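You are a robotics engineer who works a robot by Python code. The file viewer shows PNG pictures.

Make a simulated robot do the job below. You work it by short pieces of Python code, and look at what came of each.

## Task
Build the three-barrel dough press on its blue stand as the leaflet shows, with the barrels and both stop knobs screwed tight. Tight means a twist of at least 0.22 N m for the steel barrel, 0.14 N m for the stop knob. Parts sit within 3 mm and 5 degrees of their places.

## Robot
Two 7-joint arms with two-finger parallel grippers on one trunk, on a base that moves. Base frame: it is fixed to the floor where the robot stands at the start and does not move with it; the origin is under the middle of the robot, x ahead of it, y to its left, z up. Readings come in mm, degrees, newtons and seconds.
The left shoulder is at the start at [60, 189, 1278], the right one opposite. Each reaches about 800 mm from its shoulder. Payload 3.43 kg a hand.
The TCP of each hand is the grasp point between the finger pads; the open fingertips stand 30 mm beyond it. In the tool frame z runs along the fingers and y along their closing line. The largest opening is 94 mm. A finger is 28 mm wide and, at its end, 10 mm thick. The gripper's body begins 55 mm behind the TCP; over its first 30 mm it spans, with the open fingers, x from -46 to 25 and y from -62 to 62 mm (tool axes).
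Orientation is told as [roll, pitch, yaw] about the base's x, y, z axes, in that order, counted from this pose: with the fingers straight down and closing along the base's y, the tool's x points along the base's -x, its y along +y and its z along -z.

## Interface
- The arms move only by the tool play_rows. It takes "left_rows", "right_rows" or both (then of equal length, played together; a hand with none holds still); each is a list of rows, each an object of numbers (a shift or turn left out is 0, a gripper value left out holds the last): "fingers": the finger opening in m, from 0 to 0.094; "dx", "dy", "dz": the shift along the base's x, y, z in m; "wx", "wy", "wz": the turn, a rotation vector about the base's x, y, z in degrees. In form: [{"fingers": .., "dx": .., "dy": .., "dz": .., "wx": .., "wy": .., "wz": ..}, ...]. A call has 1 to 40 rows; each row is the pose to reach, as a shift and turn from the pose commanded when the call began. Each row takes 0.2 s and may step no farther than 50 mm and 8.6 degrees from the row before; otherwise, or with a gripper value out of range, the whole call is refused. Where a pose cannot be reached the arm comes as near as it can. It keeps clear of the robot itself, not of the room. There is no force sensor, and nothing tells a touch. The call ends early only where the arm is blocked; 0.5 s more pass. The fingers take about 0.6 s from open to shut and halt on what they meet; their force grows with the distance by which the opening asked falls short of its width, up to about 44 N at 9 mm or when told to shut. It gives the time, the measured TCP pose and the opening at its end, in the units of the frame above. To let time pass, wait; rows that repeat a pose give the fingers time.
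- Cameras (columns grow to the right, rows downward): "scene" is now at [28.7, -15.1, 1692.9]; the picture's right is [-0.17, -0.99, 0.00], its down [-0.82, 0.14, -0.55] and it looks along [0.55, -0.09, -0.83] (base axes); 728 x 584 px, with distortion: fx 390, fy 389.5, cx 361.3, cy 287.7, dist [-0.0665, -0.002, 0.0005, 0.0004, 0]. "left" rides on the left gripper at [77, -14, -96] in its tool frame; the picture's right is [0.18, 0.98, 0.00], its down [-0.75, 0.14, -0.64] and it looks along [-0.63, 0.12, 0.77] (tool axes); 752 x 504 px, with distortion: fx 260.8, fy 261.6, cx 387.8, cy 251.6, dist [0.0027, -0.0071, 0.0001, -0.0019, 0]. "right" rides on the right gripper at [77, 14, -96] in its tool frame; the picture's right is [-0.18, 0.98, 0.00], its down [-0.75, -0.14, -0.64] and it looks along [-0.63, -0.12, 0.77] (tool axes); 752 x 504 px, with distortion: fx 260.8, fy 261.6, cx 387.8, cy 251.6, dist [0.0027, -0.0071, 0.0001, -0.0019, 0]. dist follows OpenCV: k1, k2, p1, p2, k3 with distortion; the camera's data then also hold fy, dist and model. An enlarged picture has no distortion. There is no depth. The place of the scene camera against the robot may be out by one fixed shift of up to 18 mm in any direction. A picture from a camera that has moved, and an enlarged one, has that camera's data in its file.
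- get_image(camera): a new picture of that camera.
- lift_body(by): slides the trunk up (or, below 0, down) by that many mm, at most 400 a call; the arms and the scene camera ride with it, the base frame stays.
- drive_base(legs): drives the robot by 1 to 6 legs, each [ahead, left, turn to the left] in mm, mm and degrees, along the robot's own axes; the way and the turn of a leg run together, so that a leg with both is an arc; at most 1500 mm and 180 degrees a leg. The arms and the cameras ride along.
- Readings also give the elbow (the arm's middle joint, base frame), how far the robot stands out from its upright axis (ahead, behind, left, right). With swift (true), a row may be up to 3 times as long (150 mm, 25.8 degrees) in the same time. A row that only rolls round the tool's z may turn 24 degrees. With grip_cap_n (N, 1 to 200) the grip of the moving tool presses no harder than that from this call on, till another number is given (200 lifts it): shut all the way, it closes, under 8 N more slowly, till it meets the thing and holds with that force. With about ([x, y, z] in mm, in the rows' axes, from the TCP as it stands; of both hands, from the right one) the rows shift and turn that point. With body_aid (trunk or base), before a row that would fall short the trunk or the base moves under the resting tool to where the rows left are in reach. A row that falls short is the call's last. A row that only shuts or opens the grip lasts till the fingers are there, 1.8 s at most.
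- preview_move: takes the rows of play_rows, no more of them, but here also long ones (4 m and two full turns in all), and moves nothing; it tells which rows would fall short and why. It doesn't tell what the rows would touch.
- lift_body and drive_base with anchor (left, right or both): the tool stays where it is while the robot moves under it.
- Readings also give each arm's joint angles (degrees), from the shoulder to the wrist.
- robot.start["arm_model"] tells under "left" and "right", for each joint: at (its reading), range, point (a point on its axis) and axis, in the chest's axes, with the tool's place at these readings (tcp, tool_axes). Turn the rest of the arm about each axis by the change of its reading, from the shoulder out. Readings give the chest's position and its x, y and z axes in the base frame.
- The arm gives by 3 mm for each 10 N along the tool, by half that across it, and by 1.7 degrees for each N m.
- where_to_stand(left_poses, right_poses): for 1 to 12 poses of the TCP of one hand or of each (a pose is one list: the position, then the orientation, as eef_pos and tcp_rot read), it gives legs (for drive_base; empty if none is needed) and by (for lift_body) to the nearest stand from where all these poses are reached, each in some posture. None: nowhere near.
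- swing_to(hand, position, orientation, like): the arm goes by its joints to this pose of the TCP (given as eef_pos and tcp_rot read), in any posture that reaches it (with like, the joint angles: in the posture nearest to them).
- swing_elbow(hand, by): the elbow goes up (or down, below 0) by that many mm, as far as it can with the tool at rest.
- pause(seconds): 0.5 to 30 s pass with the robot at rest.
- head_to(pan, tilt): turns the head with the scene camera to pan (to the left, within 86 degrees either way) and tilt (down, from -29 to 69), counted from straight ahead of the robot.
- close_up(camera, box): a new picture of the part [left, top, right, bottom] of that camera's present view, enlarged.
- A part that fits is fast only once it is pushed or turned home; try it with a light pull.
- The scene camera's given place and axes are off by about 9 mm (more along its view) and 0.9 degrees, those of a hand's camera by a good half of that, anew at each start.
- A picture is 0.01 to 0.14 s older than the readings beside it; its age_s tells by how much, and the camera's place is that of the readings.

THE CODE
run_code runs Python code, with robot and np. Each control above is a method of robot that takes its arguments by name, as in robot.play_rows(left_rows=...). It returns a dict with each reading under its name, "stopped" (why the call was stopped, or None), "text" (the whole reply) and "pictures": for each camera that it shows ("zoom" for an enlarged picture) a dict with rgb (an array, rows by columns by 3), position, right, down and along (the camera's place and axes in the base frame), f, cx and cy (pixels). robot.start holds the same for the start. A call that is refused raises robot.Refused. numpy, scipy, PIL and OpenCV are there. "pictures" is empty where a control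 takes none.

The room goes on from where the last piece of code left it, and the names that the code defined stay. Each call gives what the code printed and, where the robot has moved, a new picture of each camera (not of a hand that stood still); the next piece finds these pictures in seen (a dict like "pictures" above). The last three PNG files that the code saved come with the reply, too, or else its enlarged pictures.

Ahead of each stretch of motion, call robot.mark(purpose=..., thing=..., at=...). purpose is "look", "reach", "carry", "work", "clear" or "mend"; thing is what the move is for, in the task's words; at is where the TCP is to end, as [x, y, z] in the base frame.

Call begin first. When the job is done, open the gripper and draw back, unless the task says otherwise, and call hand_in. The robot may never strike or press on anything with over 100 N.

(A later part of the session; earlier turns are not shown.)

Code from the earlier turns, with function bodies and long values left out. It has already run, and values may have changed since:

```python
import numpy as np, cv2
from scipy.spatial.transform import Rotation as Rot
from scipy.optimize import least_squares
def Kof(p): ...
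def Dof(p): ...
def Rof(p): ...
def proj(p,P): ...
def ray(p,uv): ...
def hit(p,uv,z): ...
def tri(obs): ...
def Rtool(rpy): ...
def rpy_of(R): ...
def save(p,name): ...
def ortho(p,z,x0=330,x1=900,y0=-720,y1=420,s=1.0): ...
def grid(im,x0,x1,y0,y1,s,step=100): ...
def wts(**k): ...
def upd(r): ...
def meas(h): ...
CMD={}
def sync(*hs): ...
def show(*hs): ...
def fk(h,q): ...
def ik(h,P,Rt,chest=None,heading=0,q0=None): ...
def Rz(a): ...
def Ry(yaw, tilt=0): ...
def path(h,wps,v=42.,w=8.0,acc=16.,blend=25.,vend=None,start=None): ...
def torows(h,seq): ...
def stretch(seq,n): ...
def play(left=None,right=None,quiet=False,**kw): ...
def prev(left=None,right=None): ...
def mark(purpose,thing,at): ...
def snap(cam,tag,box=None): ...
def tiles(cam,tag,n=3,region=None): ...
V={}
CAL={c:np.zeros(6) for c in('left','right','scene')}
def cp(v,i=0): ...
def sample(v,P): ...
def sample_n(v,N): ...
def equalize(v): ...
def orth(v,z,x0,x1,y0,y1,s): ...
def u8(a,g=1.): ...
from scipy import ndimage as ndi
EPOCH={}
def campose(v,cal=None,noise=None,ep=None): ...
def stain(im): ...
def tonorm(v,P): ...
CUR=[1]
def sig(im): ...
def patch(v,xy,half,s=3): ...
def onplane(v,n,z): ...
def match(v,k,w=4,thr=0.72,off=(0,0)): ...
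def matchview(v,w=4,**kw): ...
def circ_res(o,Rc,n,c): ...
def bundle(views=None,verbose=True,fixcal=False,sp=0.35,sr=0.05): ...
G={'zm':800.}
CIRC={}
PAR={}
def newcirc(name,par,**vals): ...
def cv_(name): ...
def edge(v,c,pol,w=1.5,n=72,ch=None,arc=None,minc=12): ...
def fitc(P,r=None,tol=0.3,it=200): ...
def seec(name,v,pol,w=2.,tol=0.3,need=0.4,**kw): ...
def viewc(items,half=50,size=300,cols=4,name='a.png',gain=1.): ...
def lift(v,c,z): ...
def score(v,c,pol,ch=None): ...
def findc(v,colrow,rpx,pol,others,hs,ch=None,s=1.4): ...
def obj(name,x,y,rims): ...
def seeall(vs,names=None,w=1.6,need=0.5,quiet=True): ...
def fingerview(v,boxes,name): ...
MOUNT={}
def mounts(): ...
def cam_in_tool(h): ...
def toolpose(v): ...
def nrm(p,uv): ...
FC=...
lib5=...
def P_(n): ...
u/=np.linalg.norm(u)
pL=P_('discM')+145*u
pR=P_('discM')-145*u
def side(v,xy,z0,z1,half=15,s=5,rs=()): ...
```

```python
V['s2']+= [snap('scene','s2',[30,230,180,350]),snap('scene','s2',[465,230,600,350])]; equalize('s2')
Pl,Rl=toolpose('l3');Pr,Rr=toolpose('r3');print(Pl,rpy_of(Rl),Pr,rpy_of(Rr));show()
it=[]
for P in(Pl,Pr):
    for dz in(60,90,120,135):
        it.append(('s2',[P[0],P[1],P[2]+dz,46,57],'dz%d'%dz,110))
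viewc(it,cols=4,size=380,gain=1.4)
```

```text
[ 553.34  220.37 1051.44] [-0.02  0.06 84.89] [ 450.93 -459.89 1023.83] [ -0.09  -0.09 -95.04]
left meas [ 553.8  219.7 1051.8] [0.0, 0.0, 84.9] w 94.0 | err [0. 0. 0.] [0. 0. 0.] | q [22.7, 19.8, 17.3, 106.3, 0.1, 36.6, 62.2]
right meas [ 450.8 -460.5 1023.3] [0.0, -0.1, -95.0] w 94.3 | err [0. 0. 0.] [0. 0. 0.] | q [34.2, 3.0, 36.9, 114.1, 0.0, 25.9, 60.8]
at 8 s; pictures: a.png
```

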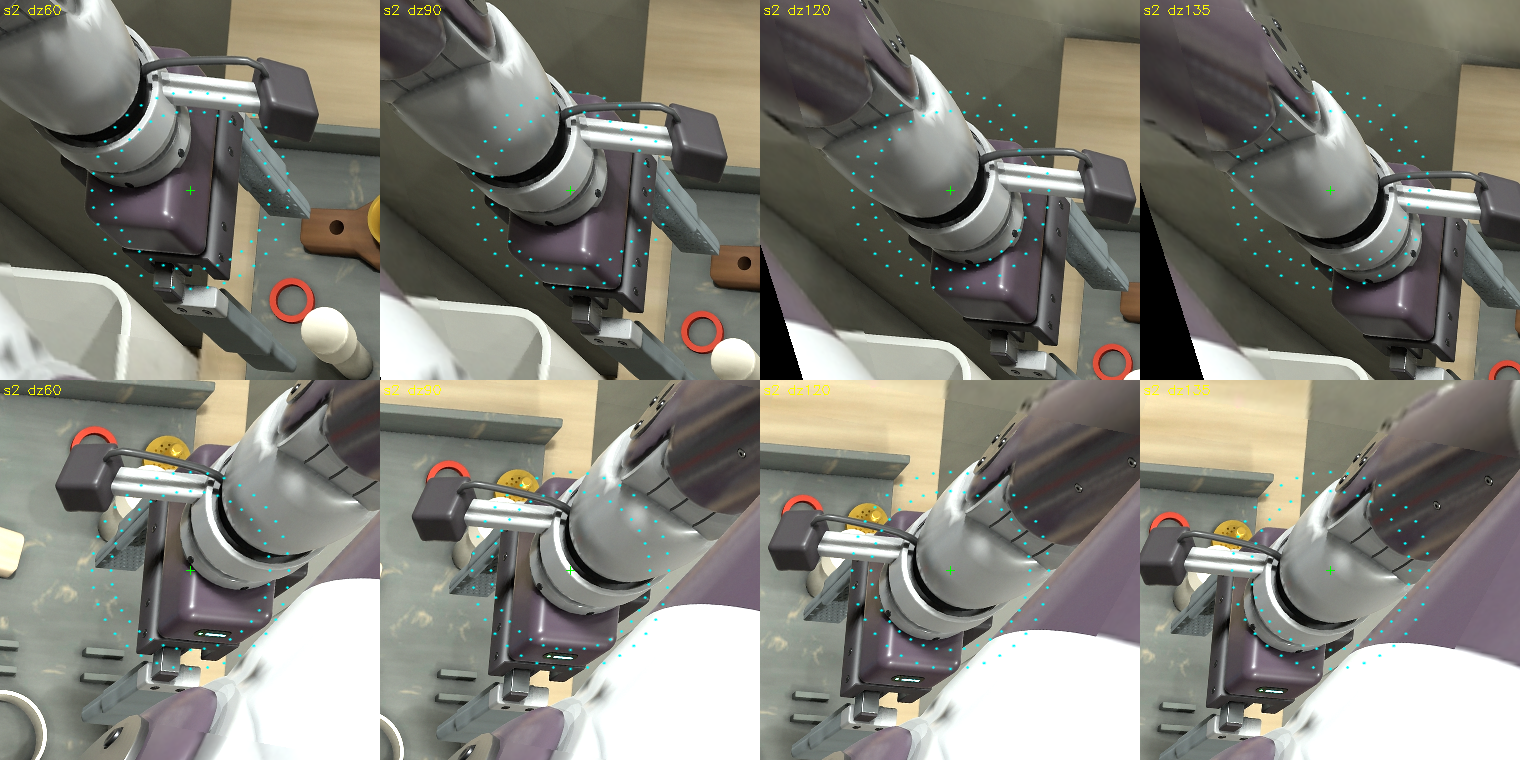

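```python
YS=-4.86
NV=[0]
def look(h,at=None,n=3,full=False,extra=()):
    """pictures of a hand camera where it stands; sharp ones round the points given"""
    NV[0]+=1;v=h[0]+str(NV[0]+3);EPOCH[v]=CUR[0]
    V[v]=tiles(h,v,3,(0,0,752,336)) if h!='scene' else tiles(h,v,6,(200,300,440,420))
    W,H=(728,584) if h=='scene' else (752,504)
    for P,k in extra:
        u=proj(cp(v),P)[0];w_,h_=W/k,H/k
        l=np.clip(u[0]-w_/2,0,W-w_);t=np.clip(u[1]-h_/2,0,H-h_);V[v].append(snap(h,v,[l,t,l+w_,t+h_]))
    equalize(v);mounts();return v
zm=G['zm']
A=np.r_[P_('rA'),zm+32.5];C=np.r_[P_('rC'),zm+32.5];up=np.array([0,0,1.])
sl=path('left',[(A+95*up,Ry(90+YS),85),(A+28*up,)],vend=8); sr=path('right',[(C+95*up,Ry(-90+YS),85),(C+28*up,)],vend=8)
prev(left=sl,right=sr)
mark('reach','rings',A)
play(left=sl,right=sr)
vl=look('left');vr=look('right')
for v,n in((vl,'rA'),(vr,'rC')):
    print(v,matchview(v,w=4));seeall([v])
bundle(verbose=[vl,vr])
for v,n in((vl,'rA'),(vr,'rC')):
    P,Rt=toolpose(v);print(v,P,rpy_of(Rt),'ring',P_(n),PAR['ringz'],'cmd',CMD[V[v][0]['cam']][0])
```

```text
10 rows: every row is in reach
   ["left joints allow a turn about the tool's z of: [220.0, -120.0]", "right joints allow a turn about the tool's z of: [270.0, -360.0]"]
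left meas [530.7 322.  870.3] [0.0, 0.2, 84.9] w 84.8 | err [ 0.81 -0.81  0.15] [-0.2   0.02 -0.24] | q [38.0, 48.1, 23.3, 90.2, 0.5, 18.5, 46.6]
right meas [ 443.  -452.   868.3] [0.1, 0.1, -94.7] w 84.5 | err [ 1.8   2.51 -1.85] [ 0.09 -0.11  0.16] | q [34.4, 23.8, 53.8, 99.6, 5.8, 2.7, 54.4]
l4 (3, array([-0.3, -0.7]), array([0.29, 0.18]))
l4 ['rAo', 'rAi', 'g1o', 'g2o', 'p2']
r5 (8, array([0.34, 0.65]), array([0.25, 0.21]))
r5 ['rCo', 'rCi', 'g3o', 'p3', 'bhR']
it 3 cost 417.8 n 11864 zm 809.69 [0.6] EP {0: array([-0.08,  0.22,  0.03])}
left [ 1.43  0.18  0.61  0.07 -0.07  0.31] +- [0.32 0.43 0.44 0.04 0.05 0.05]
right [ 0.44  0.7  -8.33 -0.15  0.01 -0.11] +- [0.39 0.44 0.46 0.05 0.05 0.05]
scene [13.33 -4.14 -6.68 -0.83 -0.15  0.55] +- [0.86 0.91 0.92 0.07 0.07 0.08]
  l4 [0.19 0.47 0.01 0.02 0.04 0.04] {'lm': (6, 0.68), 'c': (304, 0.12)}
  r5 [-0.46 -0.25  0.46  0.02 -0.01 -0.04] {'lm': (16, 0.31), 'c': (305, 0.2)}
l4 [529.41 323.32 870.33] [ 0.01  0.25 84.88] ring [529.8  322.54] 823.6312481089384 cmd [529.89 322.81 870.15]
r5 [ 441.49 -453.07  869.51] [  0.06   0.09 -94.65] ring [ 441.48 -454.46] 823.6312481089384 cmd [ 441.2  -454.51  870.15]
at 10 s; pictures: scene, right, left, 141_zoom.png, 142_zoom.png, 143_zoom.png
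```

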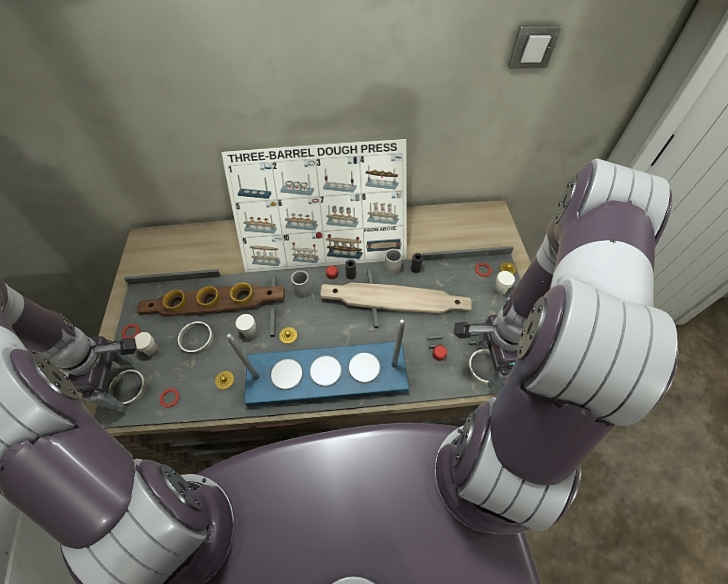

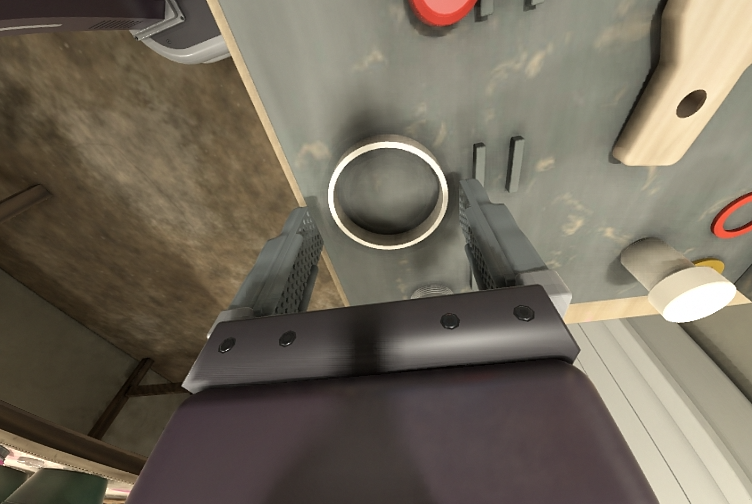

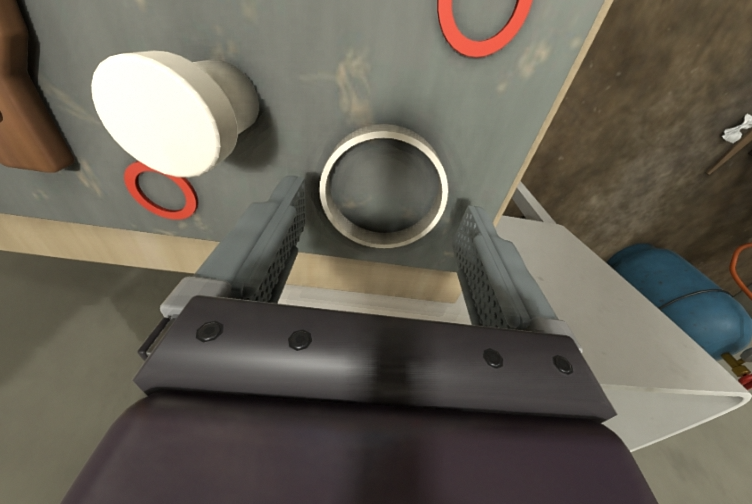

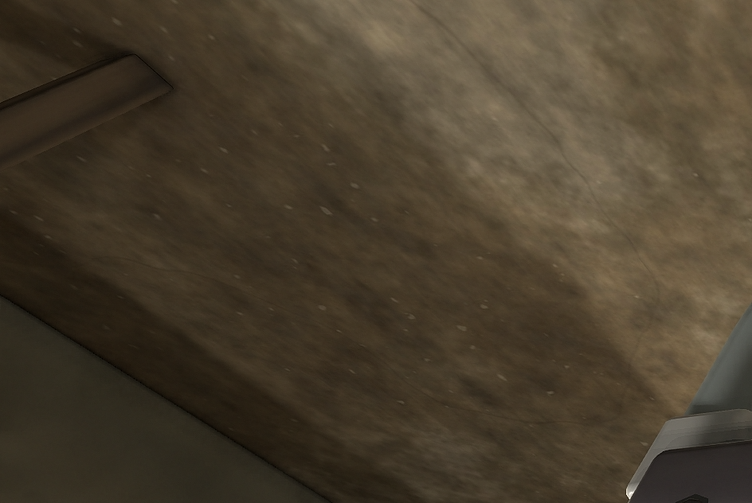

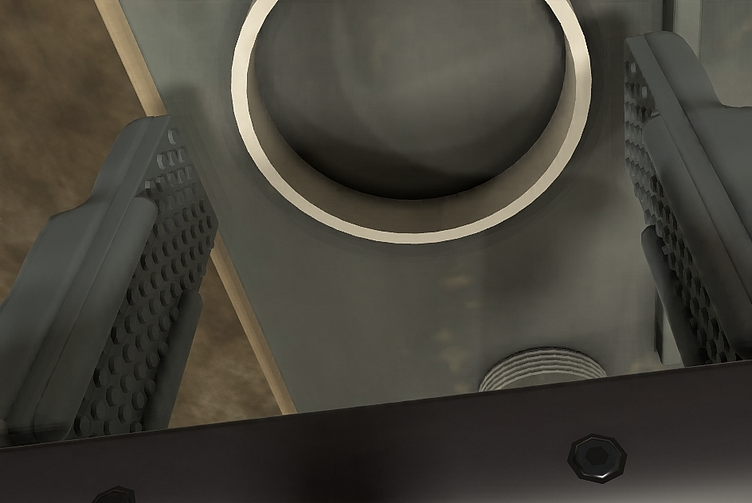

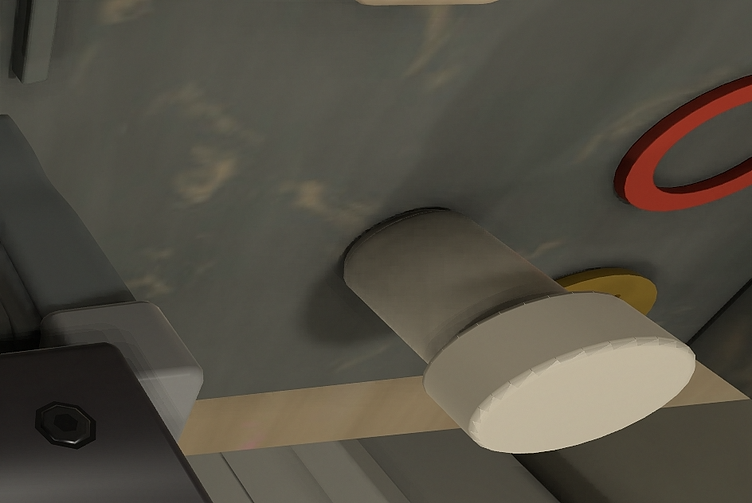

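```python
OFF={h:np.zeros(3) for h in('left','right')}
def corr(v):
    h=V[v][0]['cam'];P,Rt=toolpose(v);OFF[h]=CMD[h][0]-P
    print(v,'tcp',P,rpy_of(Rt),'off',OFF[h],'rot off',Rot.from_matrix(CMD[h][1]@Rt.T).as_rotvec(degrees=True));return P,Rt
def hold(h,seq,f,n=1): 
    p,R_,_=seq[-1] if seq else CMD[h];return list(seq)+[(p,R_,f)]*n
def blank(): save(np.zeros((8,8,3)),'z.png')
corr(vl);corr(vr)
A=np.r_[P_('rA'),G['zm']+32.5];C=np.r_[P_('rC'),G['zm']+32.5]
sl=hold('left',path('left',[(A+OFF['left'],)],v=16,acc=8,vend=5),72.);sr=hold('right',path('right',[(C+OFF['right'],)],v=16,acc=8,vend=5),72.)
mark('reach','rings',A)
play(left=sl,right=sr)
vl=look('left');vr=look('right')
def inhand(v,zt,r,pol,xy=(0,0),ch=None,w=2.5,arc=None,tol=0.25,name=None,fixr=False):
    """circle of a held part in the tool frame, on the plane tool z = zt; returns tool x,y,r"""
    h=V[v][0]['cam'];t,Rm=cam_in_tool(h);c=np.array([*xy,r],float)
    for ww in(w,0.8):
        th=np.linspace(0,2*np.pi,90,endpoint=False) if arc is None else np.radians(np.concatenate([np.linspace(a,b,max(4,int((b-a)/4))) for a,b in arc]))
        st=.05;rr=c[2]+np.arange(-ww-.8,ww+.8,st)
        P=np.stack([c[0]+np.outer(np.cos(th),rr),c[1]+np.outer(np.sin(th),rr),np.full((len(th),len(rr)),float(zt))],-1)
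        q=(P-t)@Rm;im=sample_n(v,q[...,:2]/q[...,2:]);a=im.mean(2) if ch is None else im@np.array(ch,float)
        g=ndi.gaussian_filter1d(a,3,axis=1,order=1)*7.5;g=(np.abs(g) if pol==0 else g*pol)[:,16:-16];j=g.argmax(1);ok=(g.max(1)>6)&(j>0)&(j<g.shape[1]-1)
        r_=rr[16:-16][j];Q=np.c_[c[0]+np.cos(th)*r_,c[1]+np.sin(th)*r_][ok]
        f,k=fitc(Q,r,tol)
        if f is None: return None
        c=f
    return c,int(k.sum())
def toolview(v,zt,half=50,size=400,circles=(),gain=1.,c0=(0,0)):
    h=V[v][0]['cam'];t,Rm=cam_in_tool(h);s=size/2/half;g=(np.arange(size)-size/2)/s;Y,X=np.meshgrid(c0[1]+g,c0[0]-g)
    q=(np.stack([X,Y,np.full(X.shape,float(zt))],-1)-t)@Rm;im=u8(sample_n(v,q[...,:2]/q[...,2:]),gain)
    for x,y,r in circles:
        for a in np.radians(np.arange(0,360,10)): cv2.circle(im,(int((size/2+(y-c0[1]+r*np.cos(a))*s)*16),int((size/2-(x-c0[0]+r*np.sin(a))*s)*16)),12,(0,255,255),-1,cv2.LINE_AA,4)
    cv2.drawMarker(im,(int(size/2-c0[1]*s),int(size/2+c0[0]*s)),(0,255,0),0,10,1);cv2.putText(im,'%s z=%.1f'%(v,zt),(3,14),0,.45,(255,255,0),1);return im
CIRC['rAo']['gone']=CIRC['rAi']['gone']=CIRC['rCo']['gone']=CIRC['rCi']['gone']=True
for v in(vl,vr): print(v,matchview(v,w=3));seeall([v])
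bundle(verbose=[vl,vr]);ims=[]
for v in(vl,vr):
    P,Rt=corr(v);zt=P[2]-PAR['ringz'];o=inhand(v,zt,38.46,-1);i=inhand(v,zt,35.15,1);print(zt,o,i);ims.append(toolview(v,zt,circles=[o[0],i[0]]))
save(np.hstack(ims),'a.png')
```

```text
l4 tcp [529.41 323.32 870.33] [ 0.01  0.25 84.88] off [ 0.48 -0.51 -0.18] rot off [ 0.24 -0.04  0.26]
r5 tcp [ 441.49 -453.07  869.51] [  0.06   0.09 -94.65] off [-0.29 -1.44  0.64] rot off [-0.09  0.07 -0.21]
   ["left joints allow a turn about the tool's z of: [220.0, -120.0]", "right joints allow a turn about the tool's z of: [270.0, -360.0]"]
left meas [529.5 323.2 840.8] [0.1, 0.2, 84.9] w 75.4 | err [-0.78  1.17 -1.2 ] [-0.19  0.12 -0.24] | q [38.0, 55.1, 18.1, 91.3, 0.5, 15.5, 46.6]
right meas [ 443.5 -454.9  840.5] [0.1, 0.2, -95.0] w 75.9 | err [ 2.31  1.   -2.32] [ 0.19 -0.12 -0.14] | q [34.6, 25.1, 61.1, 91.0, 4.8, 2.8, 55.5]
l6 (2, array([1.47, 0.3 ]), array([0.13, 0.03]))
l6 ['g1o', 'p2']
r7 (8, array([0.86, 0.14]), array([0.22, 0.13]))
r7 ['bhR']
it 5 cost 439.2 n 12029 zm 809.62 [0.56] EP {0: array([0.2 , 0.34, 0.03])}
left [ 1.47  0.14  0.66  0.07 -0.1   0.32] +- [0.32 0.43 0.44 0.04 0.05 0.05]
right [ 0.35  0.71 -8.3  -0.15  0.02 -0.09] +- [0.39 0.44 0.45 0.04 0.05 0.05]
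scene [13.23 -4.1  -6.7  -0.82 -0.14  0.56] +- [0.85 0.91 0.89 0.07 0.07 0.08]
  l6 [-0.99 -0.18 -0.1   0.    0.   -0.03] {'lm': (4, 0.36), 'c': (75, 0.22)}
  r7 [-0.67 -0.05  0.14 -0.01 -0.02  0.05] {'lm': (16, 0.42), 'c': (58, 0.23)}
l6 tcp [529.24 323.19 841.21] [ 0.11  0.19 84.91] off [ 1.04 -1.16  0.8 ] rot off [ 0.18 -0.13  0.23]
17.634153633546475 (array([ 0.01,  0.1 , 38.57]), 83) (array([-0.01,  0.1 , 35.34]), 71)
r7 tcp [ 442.34 -454.61  841.68] [  0.04   0.09 -94.95] off [-1.15 -1.29  1.14] rot off [-0.09  0.04  0.09]
18.109352510045937 (array([-0.07, -1.2 , 38.44]), 87) (array([-0.06, -1.2 , 35.21]), 88)
at 13 s; pictures: scene, right, left, a.png
```

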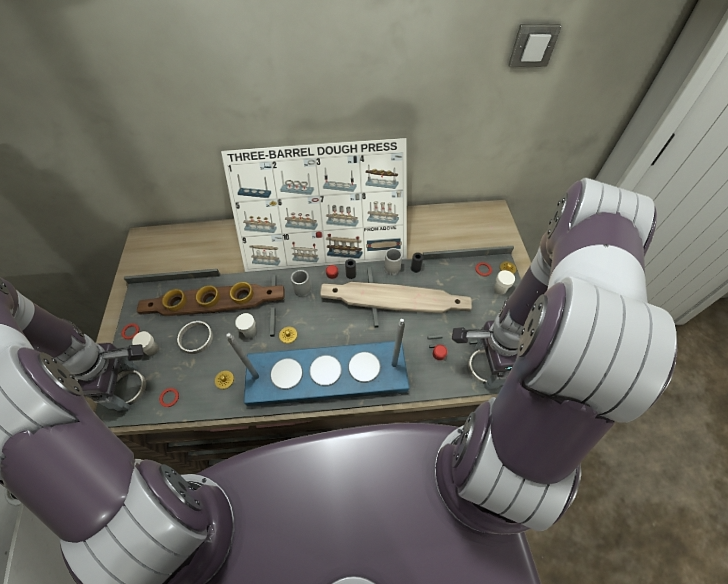

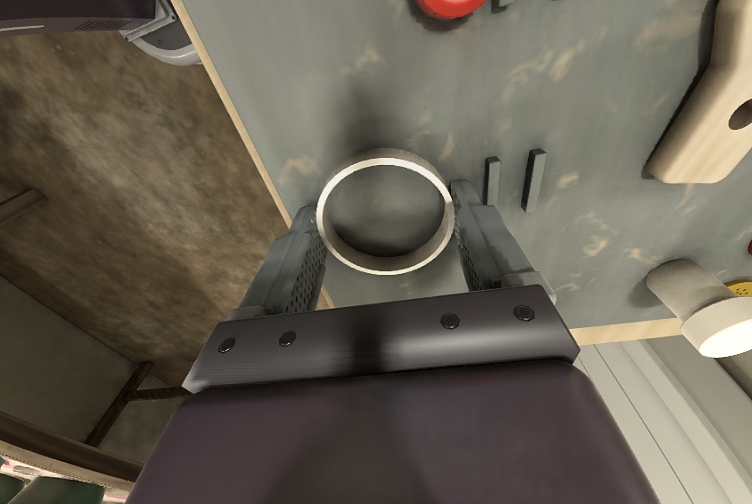

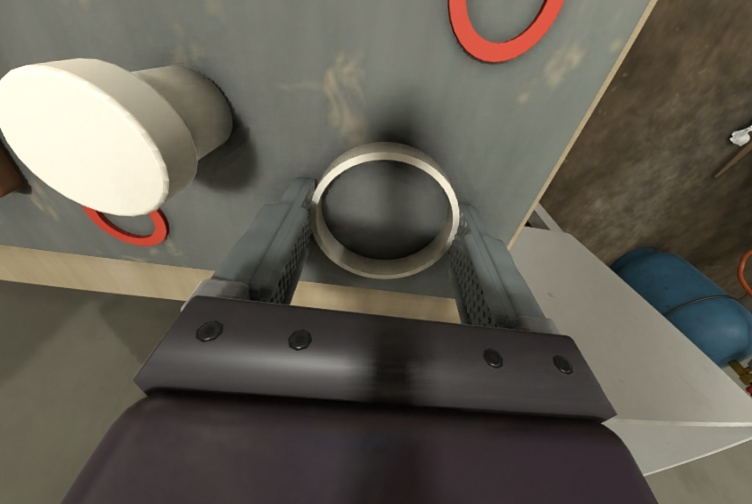

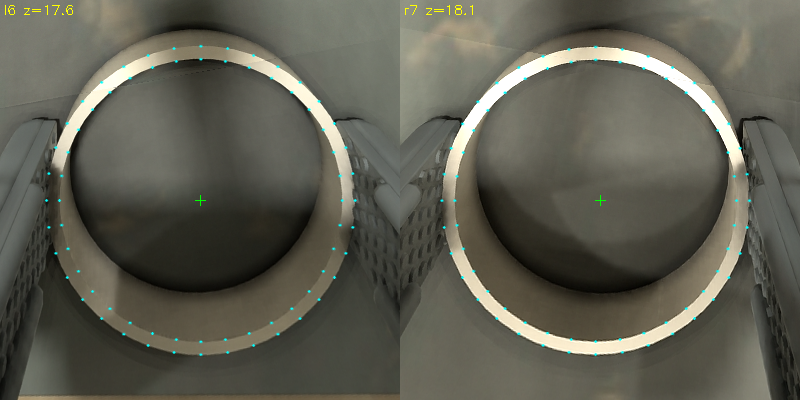

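```python
CALPRI={'left':(np.array([76.65,-12.45,-95.3]),np.array([.6,.15,.6])),'right':(np.array([82.0,16.75,-104.]),np.array([.6,.15,.8]))}
bundle(verbose=[vl,vr])
lib7=r'''
OBST={}
def cyl(name,x,y,r,z0,z1):
    zs=np.linspace(z0,z1,max(2,int((z1-z0)/6)));th=np.linspace(0,2*np.pi,max(10,int(r*1.5)),endpoint=False)
    pts=[[x+r*np.cos(t),y+r*np.sin(t),z] for z in zs for t in th]+[[x+k*r*np.cos(t),y+k*r*np.sin(t),z1] for k in(0,.5) for t in th[::2]]
    OBST[name]=np.array(pts)
def slab(name,a,b,hw,z):
    a=np.array(a,float);b=np.array(b,float);u=(b-a)/np.linalg.norm(b-a);n=np.array([-u[1],u[0]])
    OBST[name]=np.array([[*(a+(b-a)*s+n*t),z] for s in np.linspace(0,1,int(np.linalg.norm(b-a)/5)+2) for t in np.linspace(-hw,hw,int(hw/2.5)+2)])
def sdbox(q,lo,hi):
    c=(np.array(lo)+hi)/2;e=(np.array(hi)-lo)/2;d=np.abs(q-c)-e
    return np.linalg.norm(np.maximum(d,0),axis=1)+np.minimum(d.max(1),0)
def sdcyl(q,r,z0,z1):
    d=np.c_[np.hypot(q[:,0],q[:,1])-r,np.abs(q[:,2]-(z0+z1)/2)-(z1-z0)/2]
    return np.linalg.norm(np.maximum(d,0),axis=1)+np.minimum(d.max(1),0)
def handsd(h,q,f,held=None):
    w=f/2;qa=q.copy();qa[:,1]=np.abs(qa[:,1]);cy=-14 if h=='left' else 14
    d={'tip':sdbox(qa,[-14,w,10],[14,w+10,30]),'finger':sdbox(qa,[-15,w,-55],[15,w+18,10]),'body':sdbox(q,[-30,-62,-110],[26,62,-55]),'back':sdbox(q,[-46,-30,-95],[0,30,-55]),
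       'wrist':sdcyl(q,44,-255,-105),'cam':sdbox(q,[40,cy-22,-132],[108,cy+22,-88])}
    if held is not None: d['held']=held(q)
    return d
def check(h,seq,skip=(),held=None,top=3):
    res={};ps=[CMD[h]]+list(seq);dense=[]
    for a,b in zip(ps[:-1],ps[1:]):
        rv=Rot.from_matrix(b[1]@a[1].T).as_rotvec()
        for t in(1/3,2/3,1): dense.append((a[0]+(b[0]-a[0])*t,Rot.from_rotvec(rv*t).as_matrix()@a[1],max(a[2],b[2])))
    for i,(p,R_,f) in enumerate(dense):
        p=p-OFF[h]
        for n,O in OBST.items():
            if n in skip or np.linalg.norm(O[0,:2]-p[:2])>600: continue
            for part,d in handsd(h,(O-p)@R_,f,held).items():
                m=d.min()
                if m<res.get(n,(1e9,))[0]: res[n]=(round(float(m),1),part,i//3)
    print(h,len(seq),'rows; clear:',sorted([(v,k) for k,v in res.items()])[:top])
'''
open('lib7.py','w').write(lib7);exec(lib7)
zm=G['zm'];u=(P_('discL')-P_('discR'));u/=np.linalg.norm(u);pL=P_('discM')+145.3*u;pR=P_('discM')-145.3*u
cyl('postL',*pL,6,838,1037);cyl('postR',*pR,6,838,1037)
for n in '123': cyl('p'+n,*P_('p'+n),21.5,zm,zm+55);cyl('b'+n,*P_('b'+n),21,zm,zm+60);cyl('d'+n,*P_('d'+n),6,zm,zm+22);cyl('g'+n,*P_('g'+n),20.5,zm,zm+3)
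for n in '12': cyl('sp'+n,*P_('sp'+n),12,zm,zm+50)
for n in 'LMR': cyl('sock'+n,*P_('sock'+n),26,zm,zm+36.5)
cyl('rB',*P_('rB'),38.5,zm,zm+14);cyl('k1',748,-157,15,zm,zm+22);cyl('k2',487,-364,15,zm,zm+22)
slab('stand',P_('discM')+170*u,P_('discM')-170*u,56,838.5);slab('car',P_('hL')+(0,30),P_('hR')-(0,30),33,zm+15.5);slab('bar',P_('bhL')+(8,30),P_('bhR')-(8,30),33,zm+16)
# leaflet: corners from the scene views
S1,S2=cp('s1'),cp('s2')
lc=[tri([(S1,a),(S2,b)]) for a,b in(((274.5,135),(221.5,151.5)),((430,125),(406,139)),((288,241),(245,270.5)),((427,231),(407,260)))];print(lc)
a0=hit(S2,(245,270.5),zm+2);b0=hit(S2,(407,260),zm+2);print(a0,b0)
vl0=cp('l0');print(tri([(S1,(430,125)),(S2,(406,139)),(vl0,(46,435))]))
ringheld=lambda q:sdcyl(q,38.5,17.6,31.6)
corr(vl);corr(vr)
zL=838.4+31.6
TL=np.r_[P_('discL'),zL]
o=OFF['left']
sl=path('left',[([532,318,925]+o,),([600,190,930]+o,),([600,-42,930]+o,),(TL+[3,-10,32]+o,),(TL+[0,0,14]+o,)],blend=45,vend=5)
check('left',sl,held=ringheld,top=5);prev(left=sl);blank()
```

```text
it 1 cost 449.1 n 12029 zm 809.61 [0.56] EP {0: array([ 0.35, -0.15,  0.03])}
left [ 1.41  0.19  0.73  0.06 -0.05  0.25] +- [0.16 0.42 0.44 0.04 0.05 0.04]
right [ 1.5   0.57 -8.48 -0.15  0.04 -0.16] +- [0.15 0.43 0.45 0.04 0.05 0.04]
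scene [13.25 -4.5  -6.46 -0.82 -0.18  0.5 ] +- [0.85 0.9  0.89 0.07 0.07 0.07]
  l6 [-1.01 -0.23 -0.1  -0.    0.   -0.02] {'lm': (4, 0.36), 'c': (75, 0.22)}
  r7 [-0.78 -0.01  0.13 -0.01 -0.02  0.05] {'lm': (16, 0.44), 'c': (58, 0.23)}
[(array([ 947.98,   49.16, 1067.14]), [0.72, 0.72]), (array([ 908.  , -364.84, 1070.75]), [0.14, 0.14]), (array([825.05,  68.69, 778.77]), [1.92, 1.92]), (array([ 780.79, -360.99,  783.31]), [1.3, 1.3])]
[801.99  61.76 811.61] [ 759.47 -354.25  811.61]
(array([ 915.62, -367.4 , 1065.23]), [0.35, 0.35, 0.2])
l6 tcp [529.23 323.14 841.21] [ 0.11  0.19 84.91] off [ 1.05 -1.11  0.8 ] rot off [ 0.18 -0.13  0.23]
r7 tcp [ 442.23 -454.57  841.67] [  0.04   0.09 -94.94] off [-1.04 -1.34  1.15] rot off [-0.09  0.05  0.08]
left 20 rows; clear: [((11.7, 'back', 19), 'postL'), ((13.9, 'held', 19), 'stand'), ((18.0, 'finger', 2), 'p2'), ((33.4, 'held', 11), 'p1'), ((40.2, 'held', 0), 'g1')]
20 rows: every row is in reach
at 13 s; pictures: scene, z.png
```

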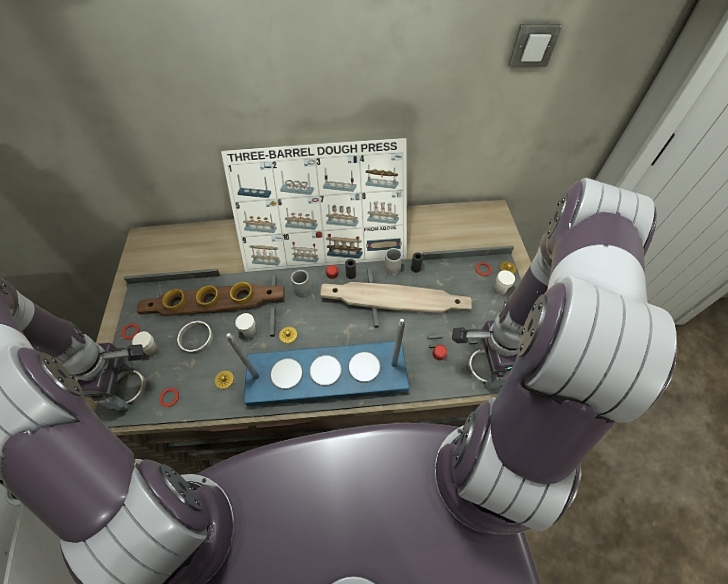

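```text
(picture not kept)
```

```python
c4=np.array([[802,62,811],[759.5,-354,811],[946,50,1068],[908,-366,1068]])
OBST['leaflet']=np.array([(c4[0]*(1-s)+c4[1]*s)*(1-t)+(c4[2]*(1-s)+c4[3]*s)*t for s in np.linspace(0,1,45) for t in np.linspace(0,1,36)])
mark('carry','ring',TL)
play(left=sl)
vl=look('left')
def refit(*vs,w=3,quiet=False):
    for v in vs:
        m=matchview(v,w=w)
        if not quiet: print(v,m[0],end=' ')
        seeall([v])
    bundle(verbose=list(vs))
    return [corr(v) for v in vs if v[0]!='s']
(P,Rt),=refit(vl)
o_=inhand(vl,17.6,38.46,-1);i_=inhand(vl,17.6,35.15,1);print(o_,i_)
print('ring centre',P+Rt@[*o_[0][:2],31.6],'disc',P_('discL'))
viewc([(vl,cv_('discL'),'',45),(vl,cv_('discM'),'',45)],cols=2,size=400)
```

```text
["left joints allow a turn about the tool's z of: [360.0, -230.0]"]
left meas [496.1 -28.4 884.5] [0.1, 0.1, 84.9] w 75.4 | err [ 0.89  0.44 -0.3 ] [-0.09  0.11 -0.24] | q [-20.8, 36.4, 28.6, 112.3, 3.1, 2.7, 102.8]
l8 4 l8 ['discL', 'discM', 'd2']
it 3 cost 508.0 n 12198 zm 809.63 [0.54] EP {0: array([ 0.38, -0.07,  0.04])}
left [ 1.35  0.39  0.8   0.1  -0.08  0.28] +- [0.15 0.41 0.43 0.04 0.05 0.04]
right [ 1.51  0.61 -8.44 -0.15  0.03 -0.15] +- [0.15 0.43 0.44 0.04 0.05 0.04]
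scene [13.21 -4.94 -6.47 -0.84 -0.17  0.51] +- [0.84 0.89 0.87 0.07 0.07 0.07]
  l8 [ 0.03  0.21  0.06 -0.04 -0.03 -0.06] {'lm': (8, 0.3), 'c': (155, 0.57)}
l8 tcp [495.7  -28.58 883.5 ] [ 0.01  0.1  84.89] off [-0.49 -0.26  1.3 ] rot off [ 0.1  -0.02  0.25]
(array([-0.12,  0.07, 38.55]), 65) (array([-0.13,  0.08, 35.31]), 62)
ring centre [495.63 -28.51 851.9 ] disc [494.21 -27.7 ]
at 17 s; pictures: scene, left, a.png
```

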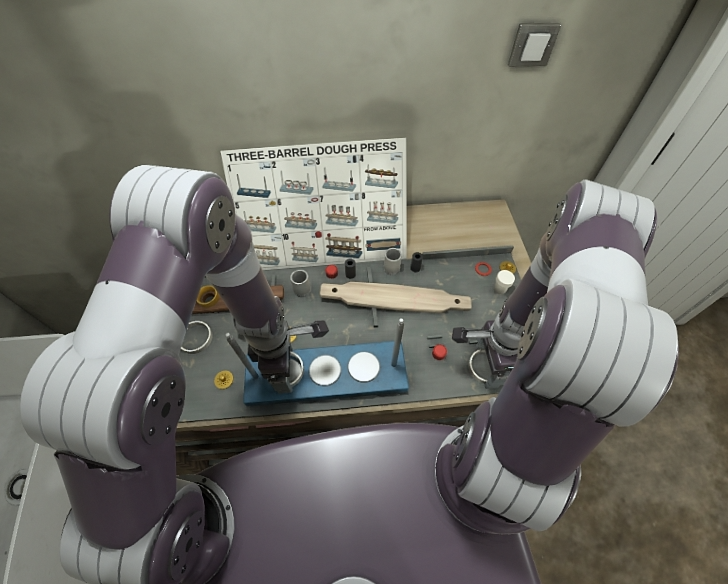

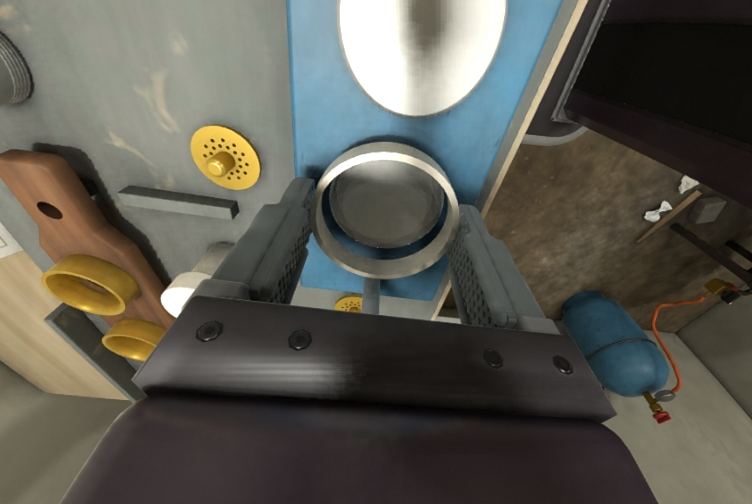

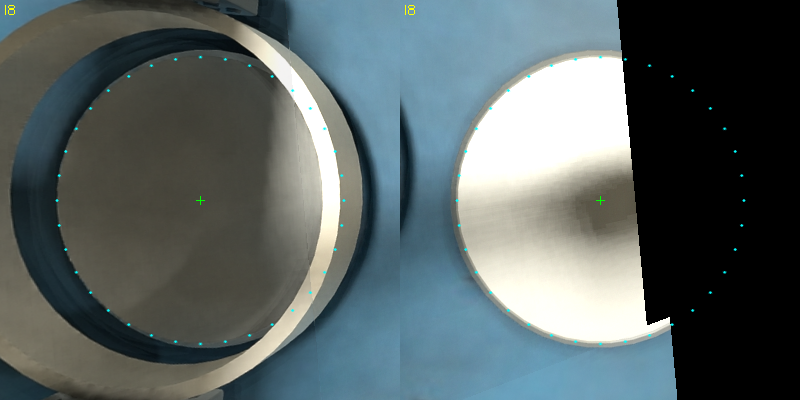

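```python
CIRC['discL']['obs'].pop(vl,None);bundle(verbose=[vl])
print(P_('discL'),P_('discM'))
for n in'LM':
    for z in(841.3,):
        c=np.r_[P_('disc'+n),z,33.5];E=edge(vl,c,1,1.5,ch=[-1,0,1],n=120,minc=6);f,k=fitc(E,33.5,0.15);print(n,f,k.sum())
P,Rt=corr(vl);print('ring centre',P+Rt@[*o_[0][:2],31.6])
viewc([(vl,np.r_[P_('discL'),841.3,33.5],'',40),(vl,np.r_[P_('discM'),841.3,33.5],'',40)],cols=2,size=700,gain=1.3)
```

```text
it 2 cost 463.9 n 12157 zm 809.57 [0.54] EP {0: array([ 0.32, -0.12,  0.04])}
left [ 1.35  0.37  0.75  0.08 -0.06  0.28] +- [0.15 0.41 0.43 0.04 0.05 0.04]
right [ 1.5   0.57 -8.42 -0.15  0.04 -0.16] +- [0.15 0.43 0.44 0.04 0.05 0.04]
scene [13.45 -4.74 -6.49 -0.83 -0.18  0.51] +- [0.84 0.89 0.87 0.07 0.07 0.07]
  l8 [ 0.05  0.19  0.29 -0.03  0.01 -0.07] {'lm': (8, 0.28), 'c': (114, 0.23)}
[494.26 -27.76] [ 487.45 -109.38]
L [494.28 -26.8   32.66] 49
M [ 487.63 -109.2    33.85] 72
l8 tcp [495.73 -28.6  883.74] [ 0.05  0.09 84.89] off [-0.52 -0.24  1.06] rot off [ 0.08 -0.05  0.25]
ring centre [495.64 -28.52 852.14]
at 17 s; pictures: a.png
```

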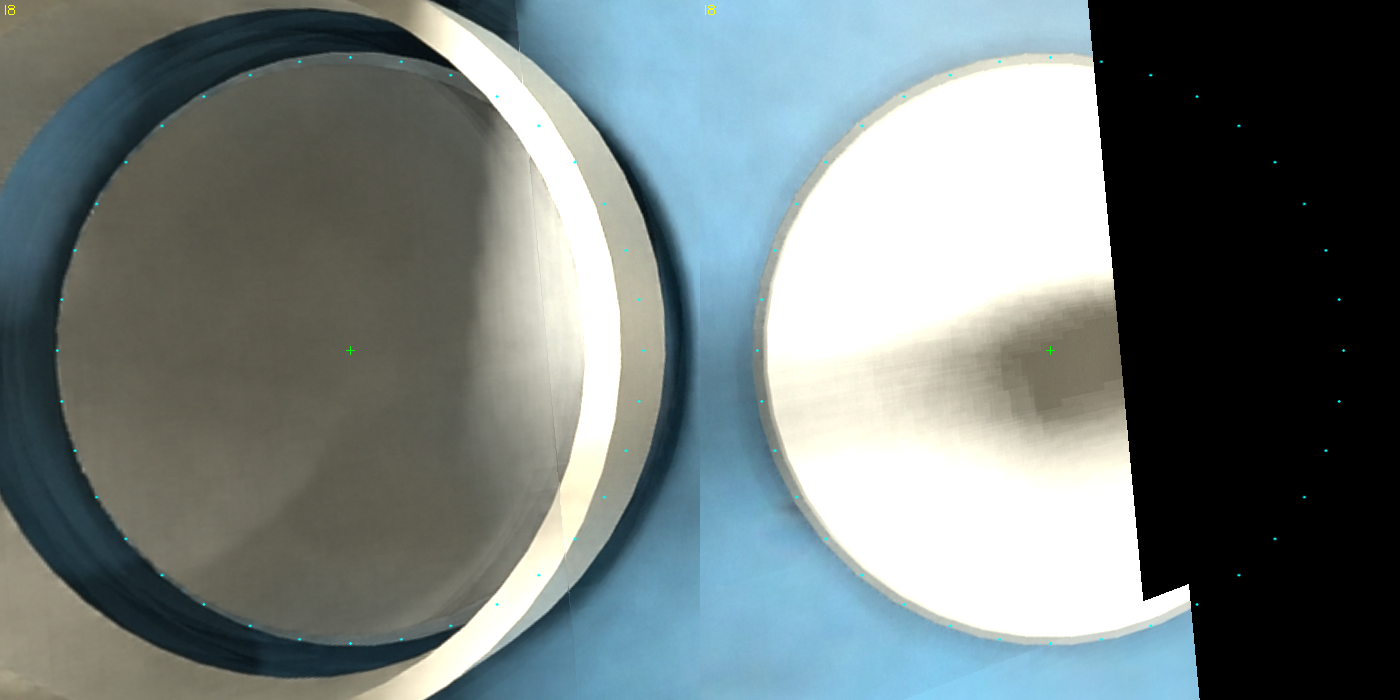

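```python
ZS=838.5
def setdown(h,cur,target,f,v=8,keep=4):
    """move the held part's point from cur to target: sideways first, then straight down; then open"""
    d=np.array(target)-cur;p=CMD[h][0]
    s=path(h,[(p+[d[0],d[1],d[2]*0.35],),(p+d,)],v=v,acc=5,vend=2.5,blend=3)
    return s if f is None else hold(h,s,f)
cur=P+Rt@[*o_[0][:2],31.6]
mark('carry','ring',TL)
play(left=setdown('left',cur,[494.4,-27.7,ZS],85.))
vl=look('left');(P,Rt),=refit(vl)
def cfit(v,c,pol,w=2.,ch=None,tol=.2,**kw):
    c=np.array(c,float)
    for ww in(w,.8):
        f,k=fitc(edge(v,c,pol,ww,ch=ch,n=120,minc=6,**kw),c[3],tol)
        if f is None: return None
        c=np.r_[f[:2],c[2],f[2]]
    return c,int(k.sum())
c=cfit(vl,[*P_('discL'),ZS+14,38.46],-1);print(c,cfit(vl,[*P_('discL'),ZS+14,35.2],1))
viewc([(vl,c[0],'',50)],cols=1,size=500)
```

```text
["left joints allow a turn about the tool's z of: [360.0, -230.0]"]
left meas [494.  -28.7 869.7] [0.1, 0.1, 84.9] w 85.6 | err [ 0.03 -0.68 -1.46] [-0.09  0.11 -0.24] | q [-20.9, 38.0, 30.5, 110.3, 5.0, 1.2, 100.9]
l9 4 l9 ['discL', 'discM', 'd2']
it 2 cost 480.1 n 12322 zm 809.59 [0.54] EP {0: array([ 0.37, -0.13,  0.04])}
left [ 1.35  0.41  0.84  0.1  -0.07  0.28] +- [0.15 0.41 0.43 0.04 0.05 0.04]
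right [ 1.51  0.6  -8.4  -0.15  0.04 -0.16] +- [0.15 0.43 0.44 0.04 0.05 0.04]
scene [13.36 -4.91 -6.45 -0.84 -0.18  0.5 ] +- [0.83 0.89 0.87 0.07 0.07 0.07]
  l9 [-0.2   0.29 -0.39 -0.02 -0.01 -0.01] {'lm': (8, 0.32), 'c': (151, 0.27)}
l9 tcp [493.71 -28.49 869.92] [ 0.12  0.09 84.88] off [0.26 0.47 1.23] rot off [ 0.08 -0.13  0.26]
(array([493.64, -28.83, 852.5 ,  38.06]), 118) (array([493.62, -28.79, 852.5 ,  34.83]), 106)
at 19 s; pictures: scene, left, a.png
```

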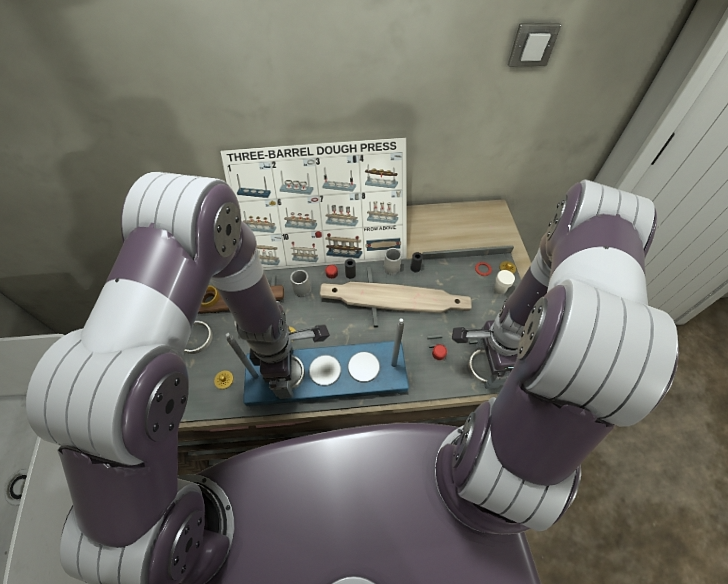

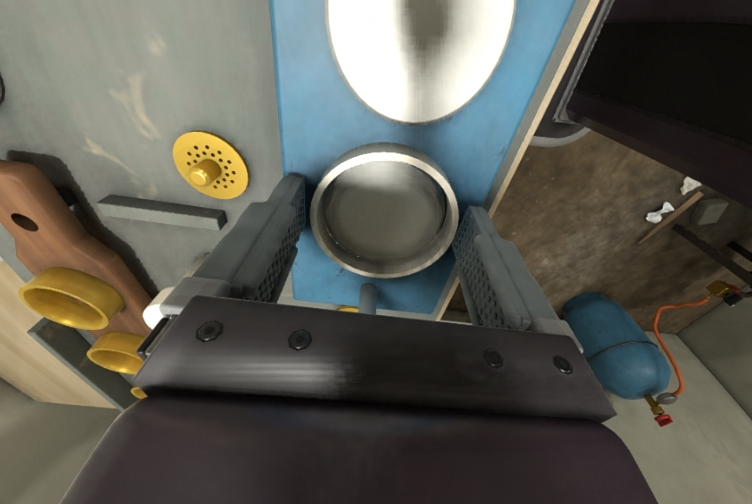

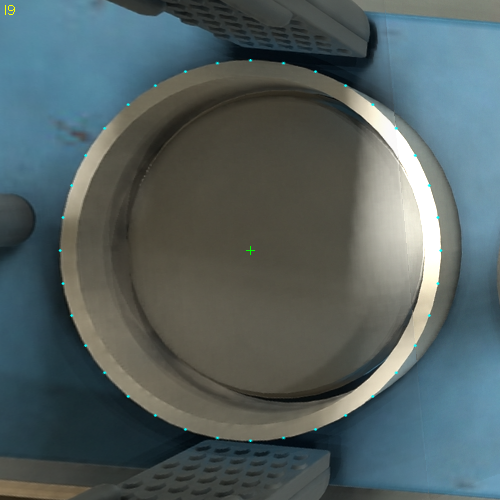

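```python
CIRC['discL']['obs'].pop(vl,None);CIRC['discL']['gone']=True
ZS=837.4
PAR['ringz2']=ZS+14;obj('RL',493.7,-27.9,[('o','ringz2','ringR',-1,None),('i','ringz2','ringr',1,None)]);seeall([vl],['RLo','RLi']);bundle(verbose=[vl]);print(PAR['ringz2'],P_('RL'),P_('discL'));corr(vl)
u=(P_('discL')-P_('discR'));u/=np.linalg.norm(u);pL=P_('discM')+145.3*u;pR=P_('discM')-145.3*u
cyl('postL',*pL,6,838,1037);cyl('postR',*pR,6,838,1037);cyl('RL',*P_('RL'),38.5,ZS,ZS+14)
def hh(a,b):
    """least gap between the two hands along two row lists"""
    n=max(len(a),len(b));a=stretch(a,n);b=stretch(b,n);best=1e9
    pts=np.array([[x,y,z] for x in(-46,0,26) for y in(-62,0,62) for z in(-110,-55)]+[[108,y,z] for y in(-8,36) for z in(-132,-88)]+[[x,y,30] for x in(-14,14) for y in(-57,57)]+[[44*np.cos(t),44*np.sin(t),z] for t in np.arange(0,6.28,.5) for z in(-150,-200,-250)])
    for (p,R_,f),(q,S_,g) in zip(a,b):
        best=min(best,min(d.min() for d in handsd('left',(q+pts@S_.T-p)@R_,f).values()))
    print('hands gap',round(best,1))
o=OFF['left'];B=np.r_[P_('rB'),G['zm']+32];p0=CMD['left'][0]
sl=path('left',[(p0+[0,0,25],),(p0+[8,-8,50],),([600,-38,925]+o,),(B+[-8,-30,80]+o,),(B+26*up+o,)],blend=30,vend=8)
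o=OFF['right'];TR=np.r_[P_('discR'),ZS+32.1];p0=CMD['right'][0]
sr=path('right',[(p0+[0,0,60],),([570,-370,925]+o,),([580,-180,925]+o,),(TR+[3,10,32]+o,),(TR+14*up+o,)],blend=40,vend=5,v=40)
check('left',sl,top=4);check('right',sr,held=ringheld,top=4);hh(sl,sr);prev(left=sl,right=sr);blank()
```

```text
l9 ['RLo', 'RLi']
it 2 cost 472.3 n 12412 zm 809.57 [0.54] EP {0: array([ 0.32, -0.16,  0.04])}
left [ 1.35  0.39  0.81  0.09 -0.06  0.29] +- [0.15 0.41 0.43 0.04 0.05 0.04]
right [ 1.51  0.58 -8.4  -0.15  0.04 -0.16] +- [0.15 0.43 0.44 0.04 0.05 0.04]
scene [13.52 -4.76 -6.48 -0.83 -0.19  0.5 ] +- [0.83 0.89 0.87 0.07 0.07 0.07]
  l9 [-0.15  0.31 -0.29 -0.01  0.02 -0.02] {'lm': (8, 0.34), 'c': (238, 0.15)}
851.5786719522018 [493.6  -28.06] [494.28 -27.8 ]
l9 tcp [493.76 -28.46 870.03] [ 0.15  0.08 84.87] off [0.21 0.44 1.13] rot off [ 0.06 -0.16  0.27]
left 14 rows; clear: [((3.8, 'tip', 0), 'RL'), ((4.2, 'tip', 0), 'stand'), ((12.2, 'back', 0), 'postL'), ((14.5, 'tip', 13), 'rB')]
right 19 rows; clear: [((11.7, 'back', 18), 'postR'), ((13.4, 'held', 18), 'stand'), ((45.8, 'held', 3), 'k2'), ((57.6, 'back', 0), 'b3')]
hands gap 148.1
19 rows: every row is in reach
at 19 s; pictures: scene, z.png
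```

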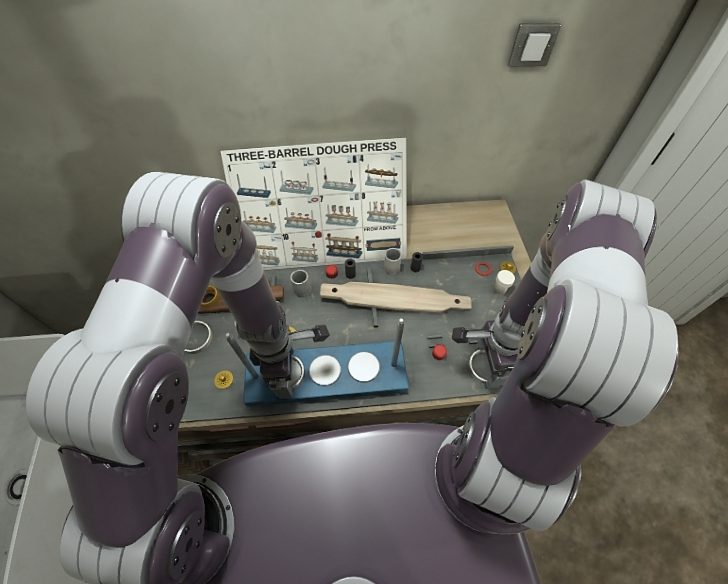

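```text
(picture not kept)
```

```python
mark('carry','ring',TR)
play(left=sl,right=sr)
vl=look('left');vr=look('right')
CIRC['discR']['gone']=True
(Pl,Rl),(Pr,Rr)=refit(vl,vr)
o_=inhand(vr,18.1,38.46,-1);i_=inhand(vr,18.1,35.15,1);print(o_,i_)
print('ring centre',Pr+Rr@[*o_[0][:2],32.1],'disc',P_('discR'),'ringB',P_('rB'))
viewc([(vr,np.r_[P_('discR'),841.3,33.85],'',40),(vr,np.r_[P_('discM'),841.3,33.85],'',40)],cols=2,size=600,gain=1.3)
```

```text
["left joints allow a turn about the tool's z of: [240.0, -100.0]", "right joints allow a turn about the tool's z of: [220.0, -290.0]"]
left meas [628.6 178.1 867.6] [0.1, 0.1, 84.9] w 85.6 | err [ 1.36 -0.18 -1.1 ] [-0.09  0.11 -0.24] | q [13.6, 52.4, 18.5, 86.4, 0.1, 22.7, 71.3]
right meas [ 481.8 -191.2  882. ] [0.0, 0.1, -95.0] w 75.9 | err [ 2.18  1.05 -2.65] [ 0.1  -0.01 -0.14] | q [-22.0, 18.2, 57.5, 96.0, 0.8, 8.1, 116.1]
l10 4 l10 ['rBo', 'rBi', 'g1o', 'd1', 'sockMo']
r11 5 r11 ['discM']
it 4 cost 519.1 n 12755 zm 809.62 [0.52] EP {0: array([ 0.26, -0.21,  0.04])}
left [ 1.29  0.34  1.02  0.1  -0.07  0.29] +- [0.15 0.4  0.42 0.04 0.04 0.04]
right [ 1.7   0.74 -8.51 -0.14  0.05 -0.16] +- [0.15 0.41 0.43 0.04 0.05 0.04]
scene [13.38 -4.94 -6.39 -0.84 -0.18  0.5 ] +- [0.83 0.88 0.85 0.07 0.07 0.07]
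  l10 [-0.26  0.74 -1.27 -0.01 -0.01 -0.01] {'lm': (8, 0.5), 'c': (277, 0.18)}
  r11 [ 1.05 -0.28  0.74  0.   -0.03  0.02] {'lm': (10, 0.35), 'c': (36, 0.33)}
l10 tcp [627.03 178.51 867.77] [ 0.07  0.12 84.86] off [ 0.21 -0.22  0.92] rot off [ 0.12 -0.08  0.28]
r11 tcp [ 480.57 -191.38  882.51] [ -0.05   0.19 -94.97] off [-0.94 -0.87  2.15] rot off [-0.19 -0.03  0.11]
(array([-0.24,  0.01, 38.47]), 82) (array([-0.25,  0.01, 35.25]), 76)
ring centre [ 480.53 -191.52  850.41] disc [ 480.72 -190.94] ringB [627.04 177.74]
at 24 s; pictures: scene, right, left, a.png
```

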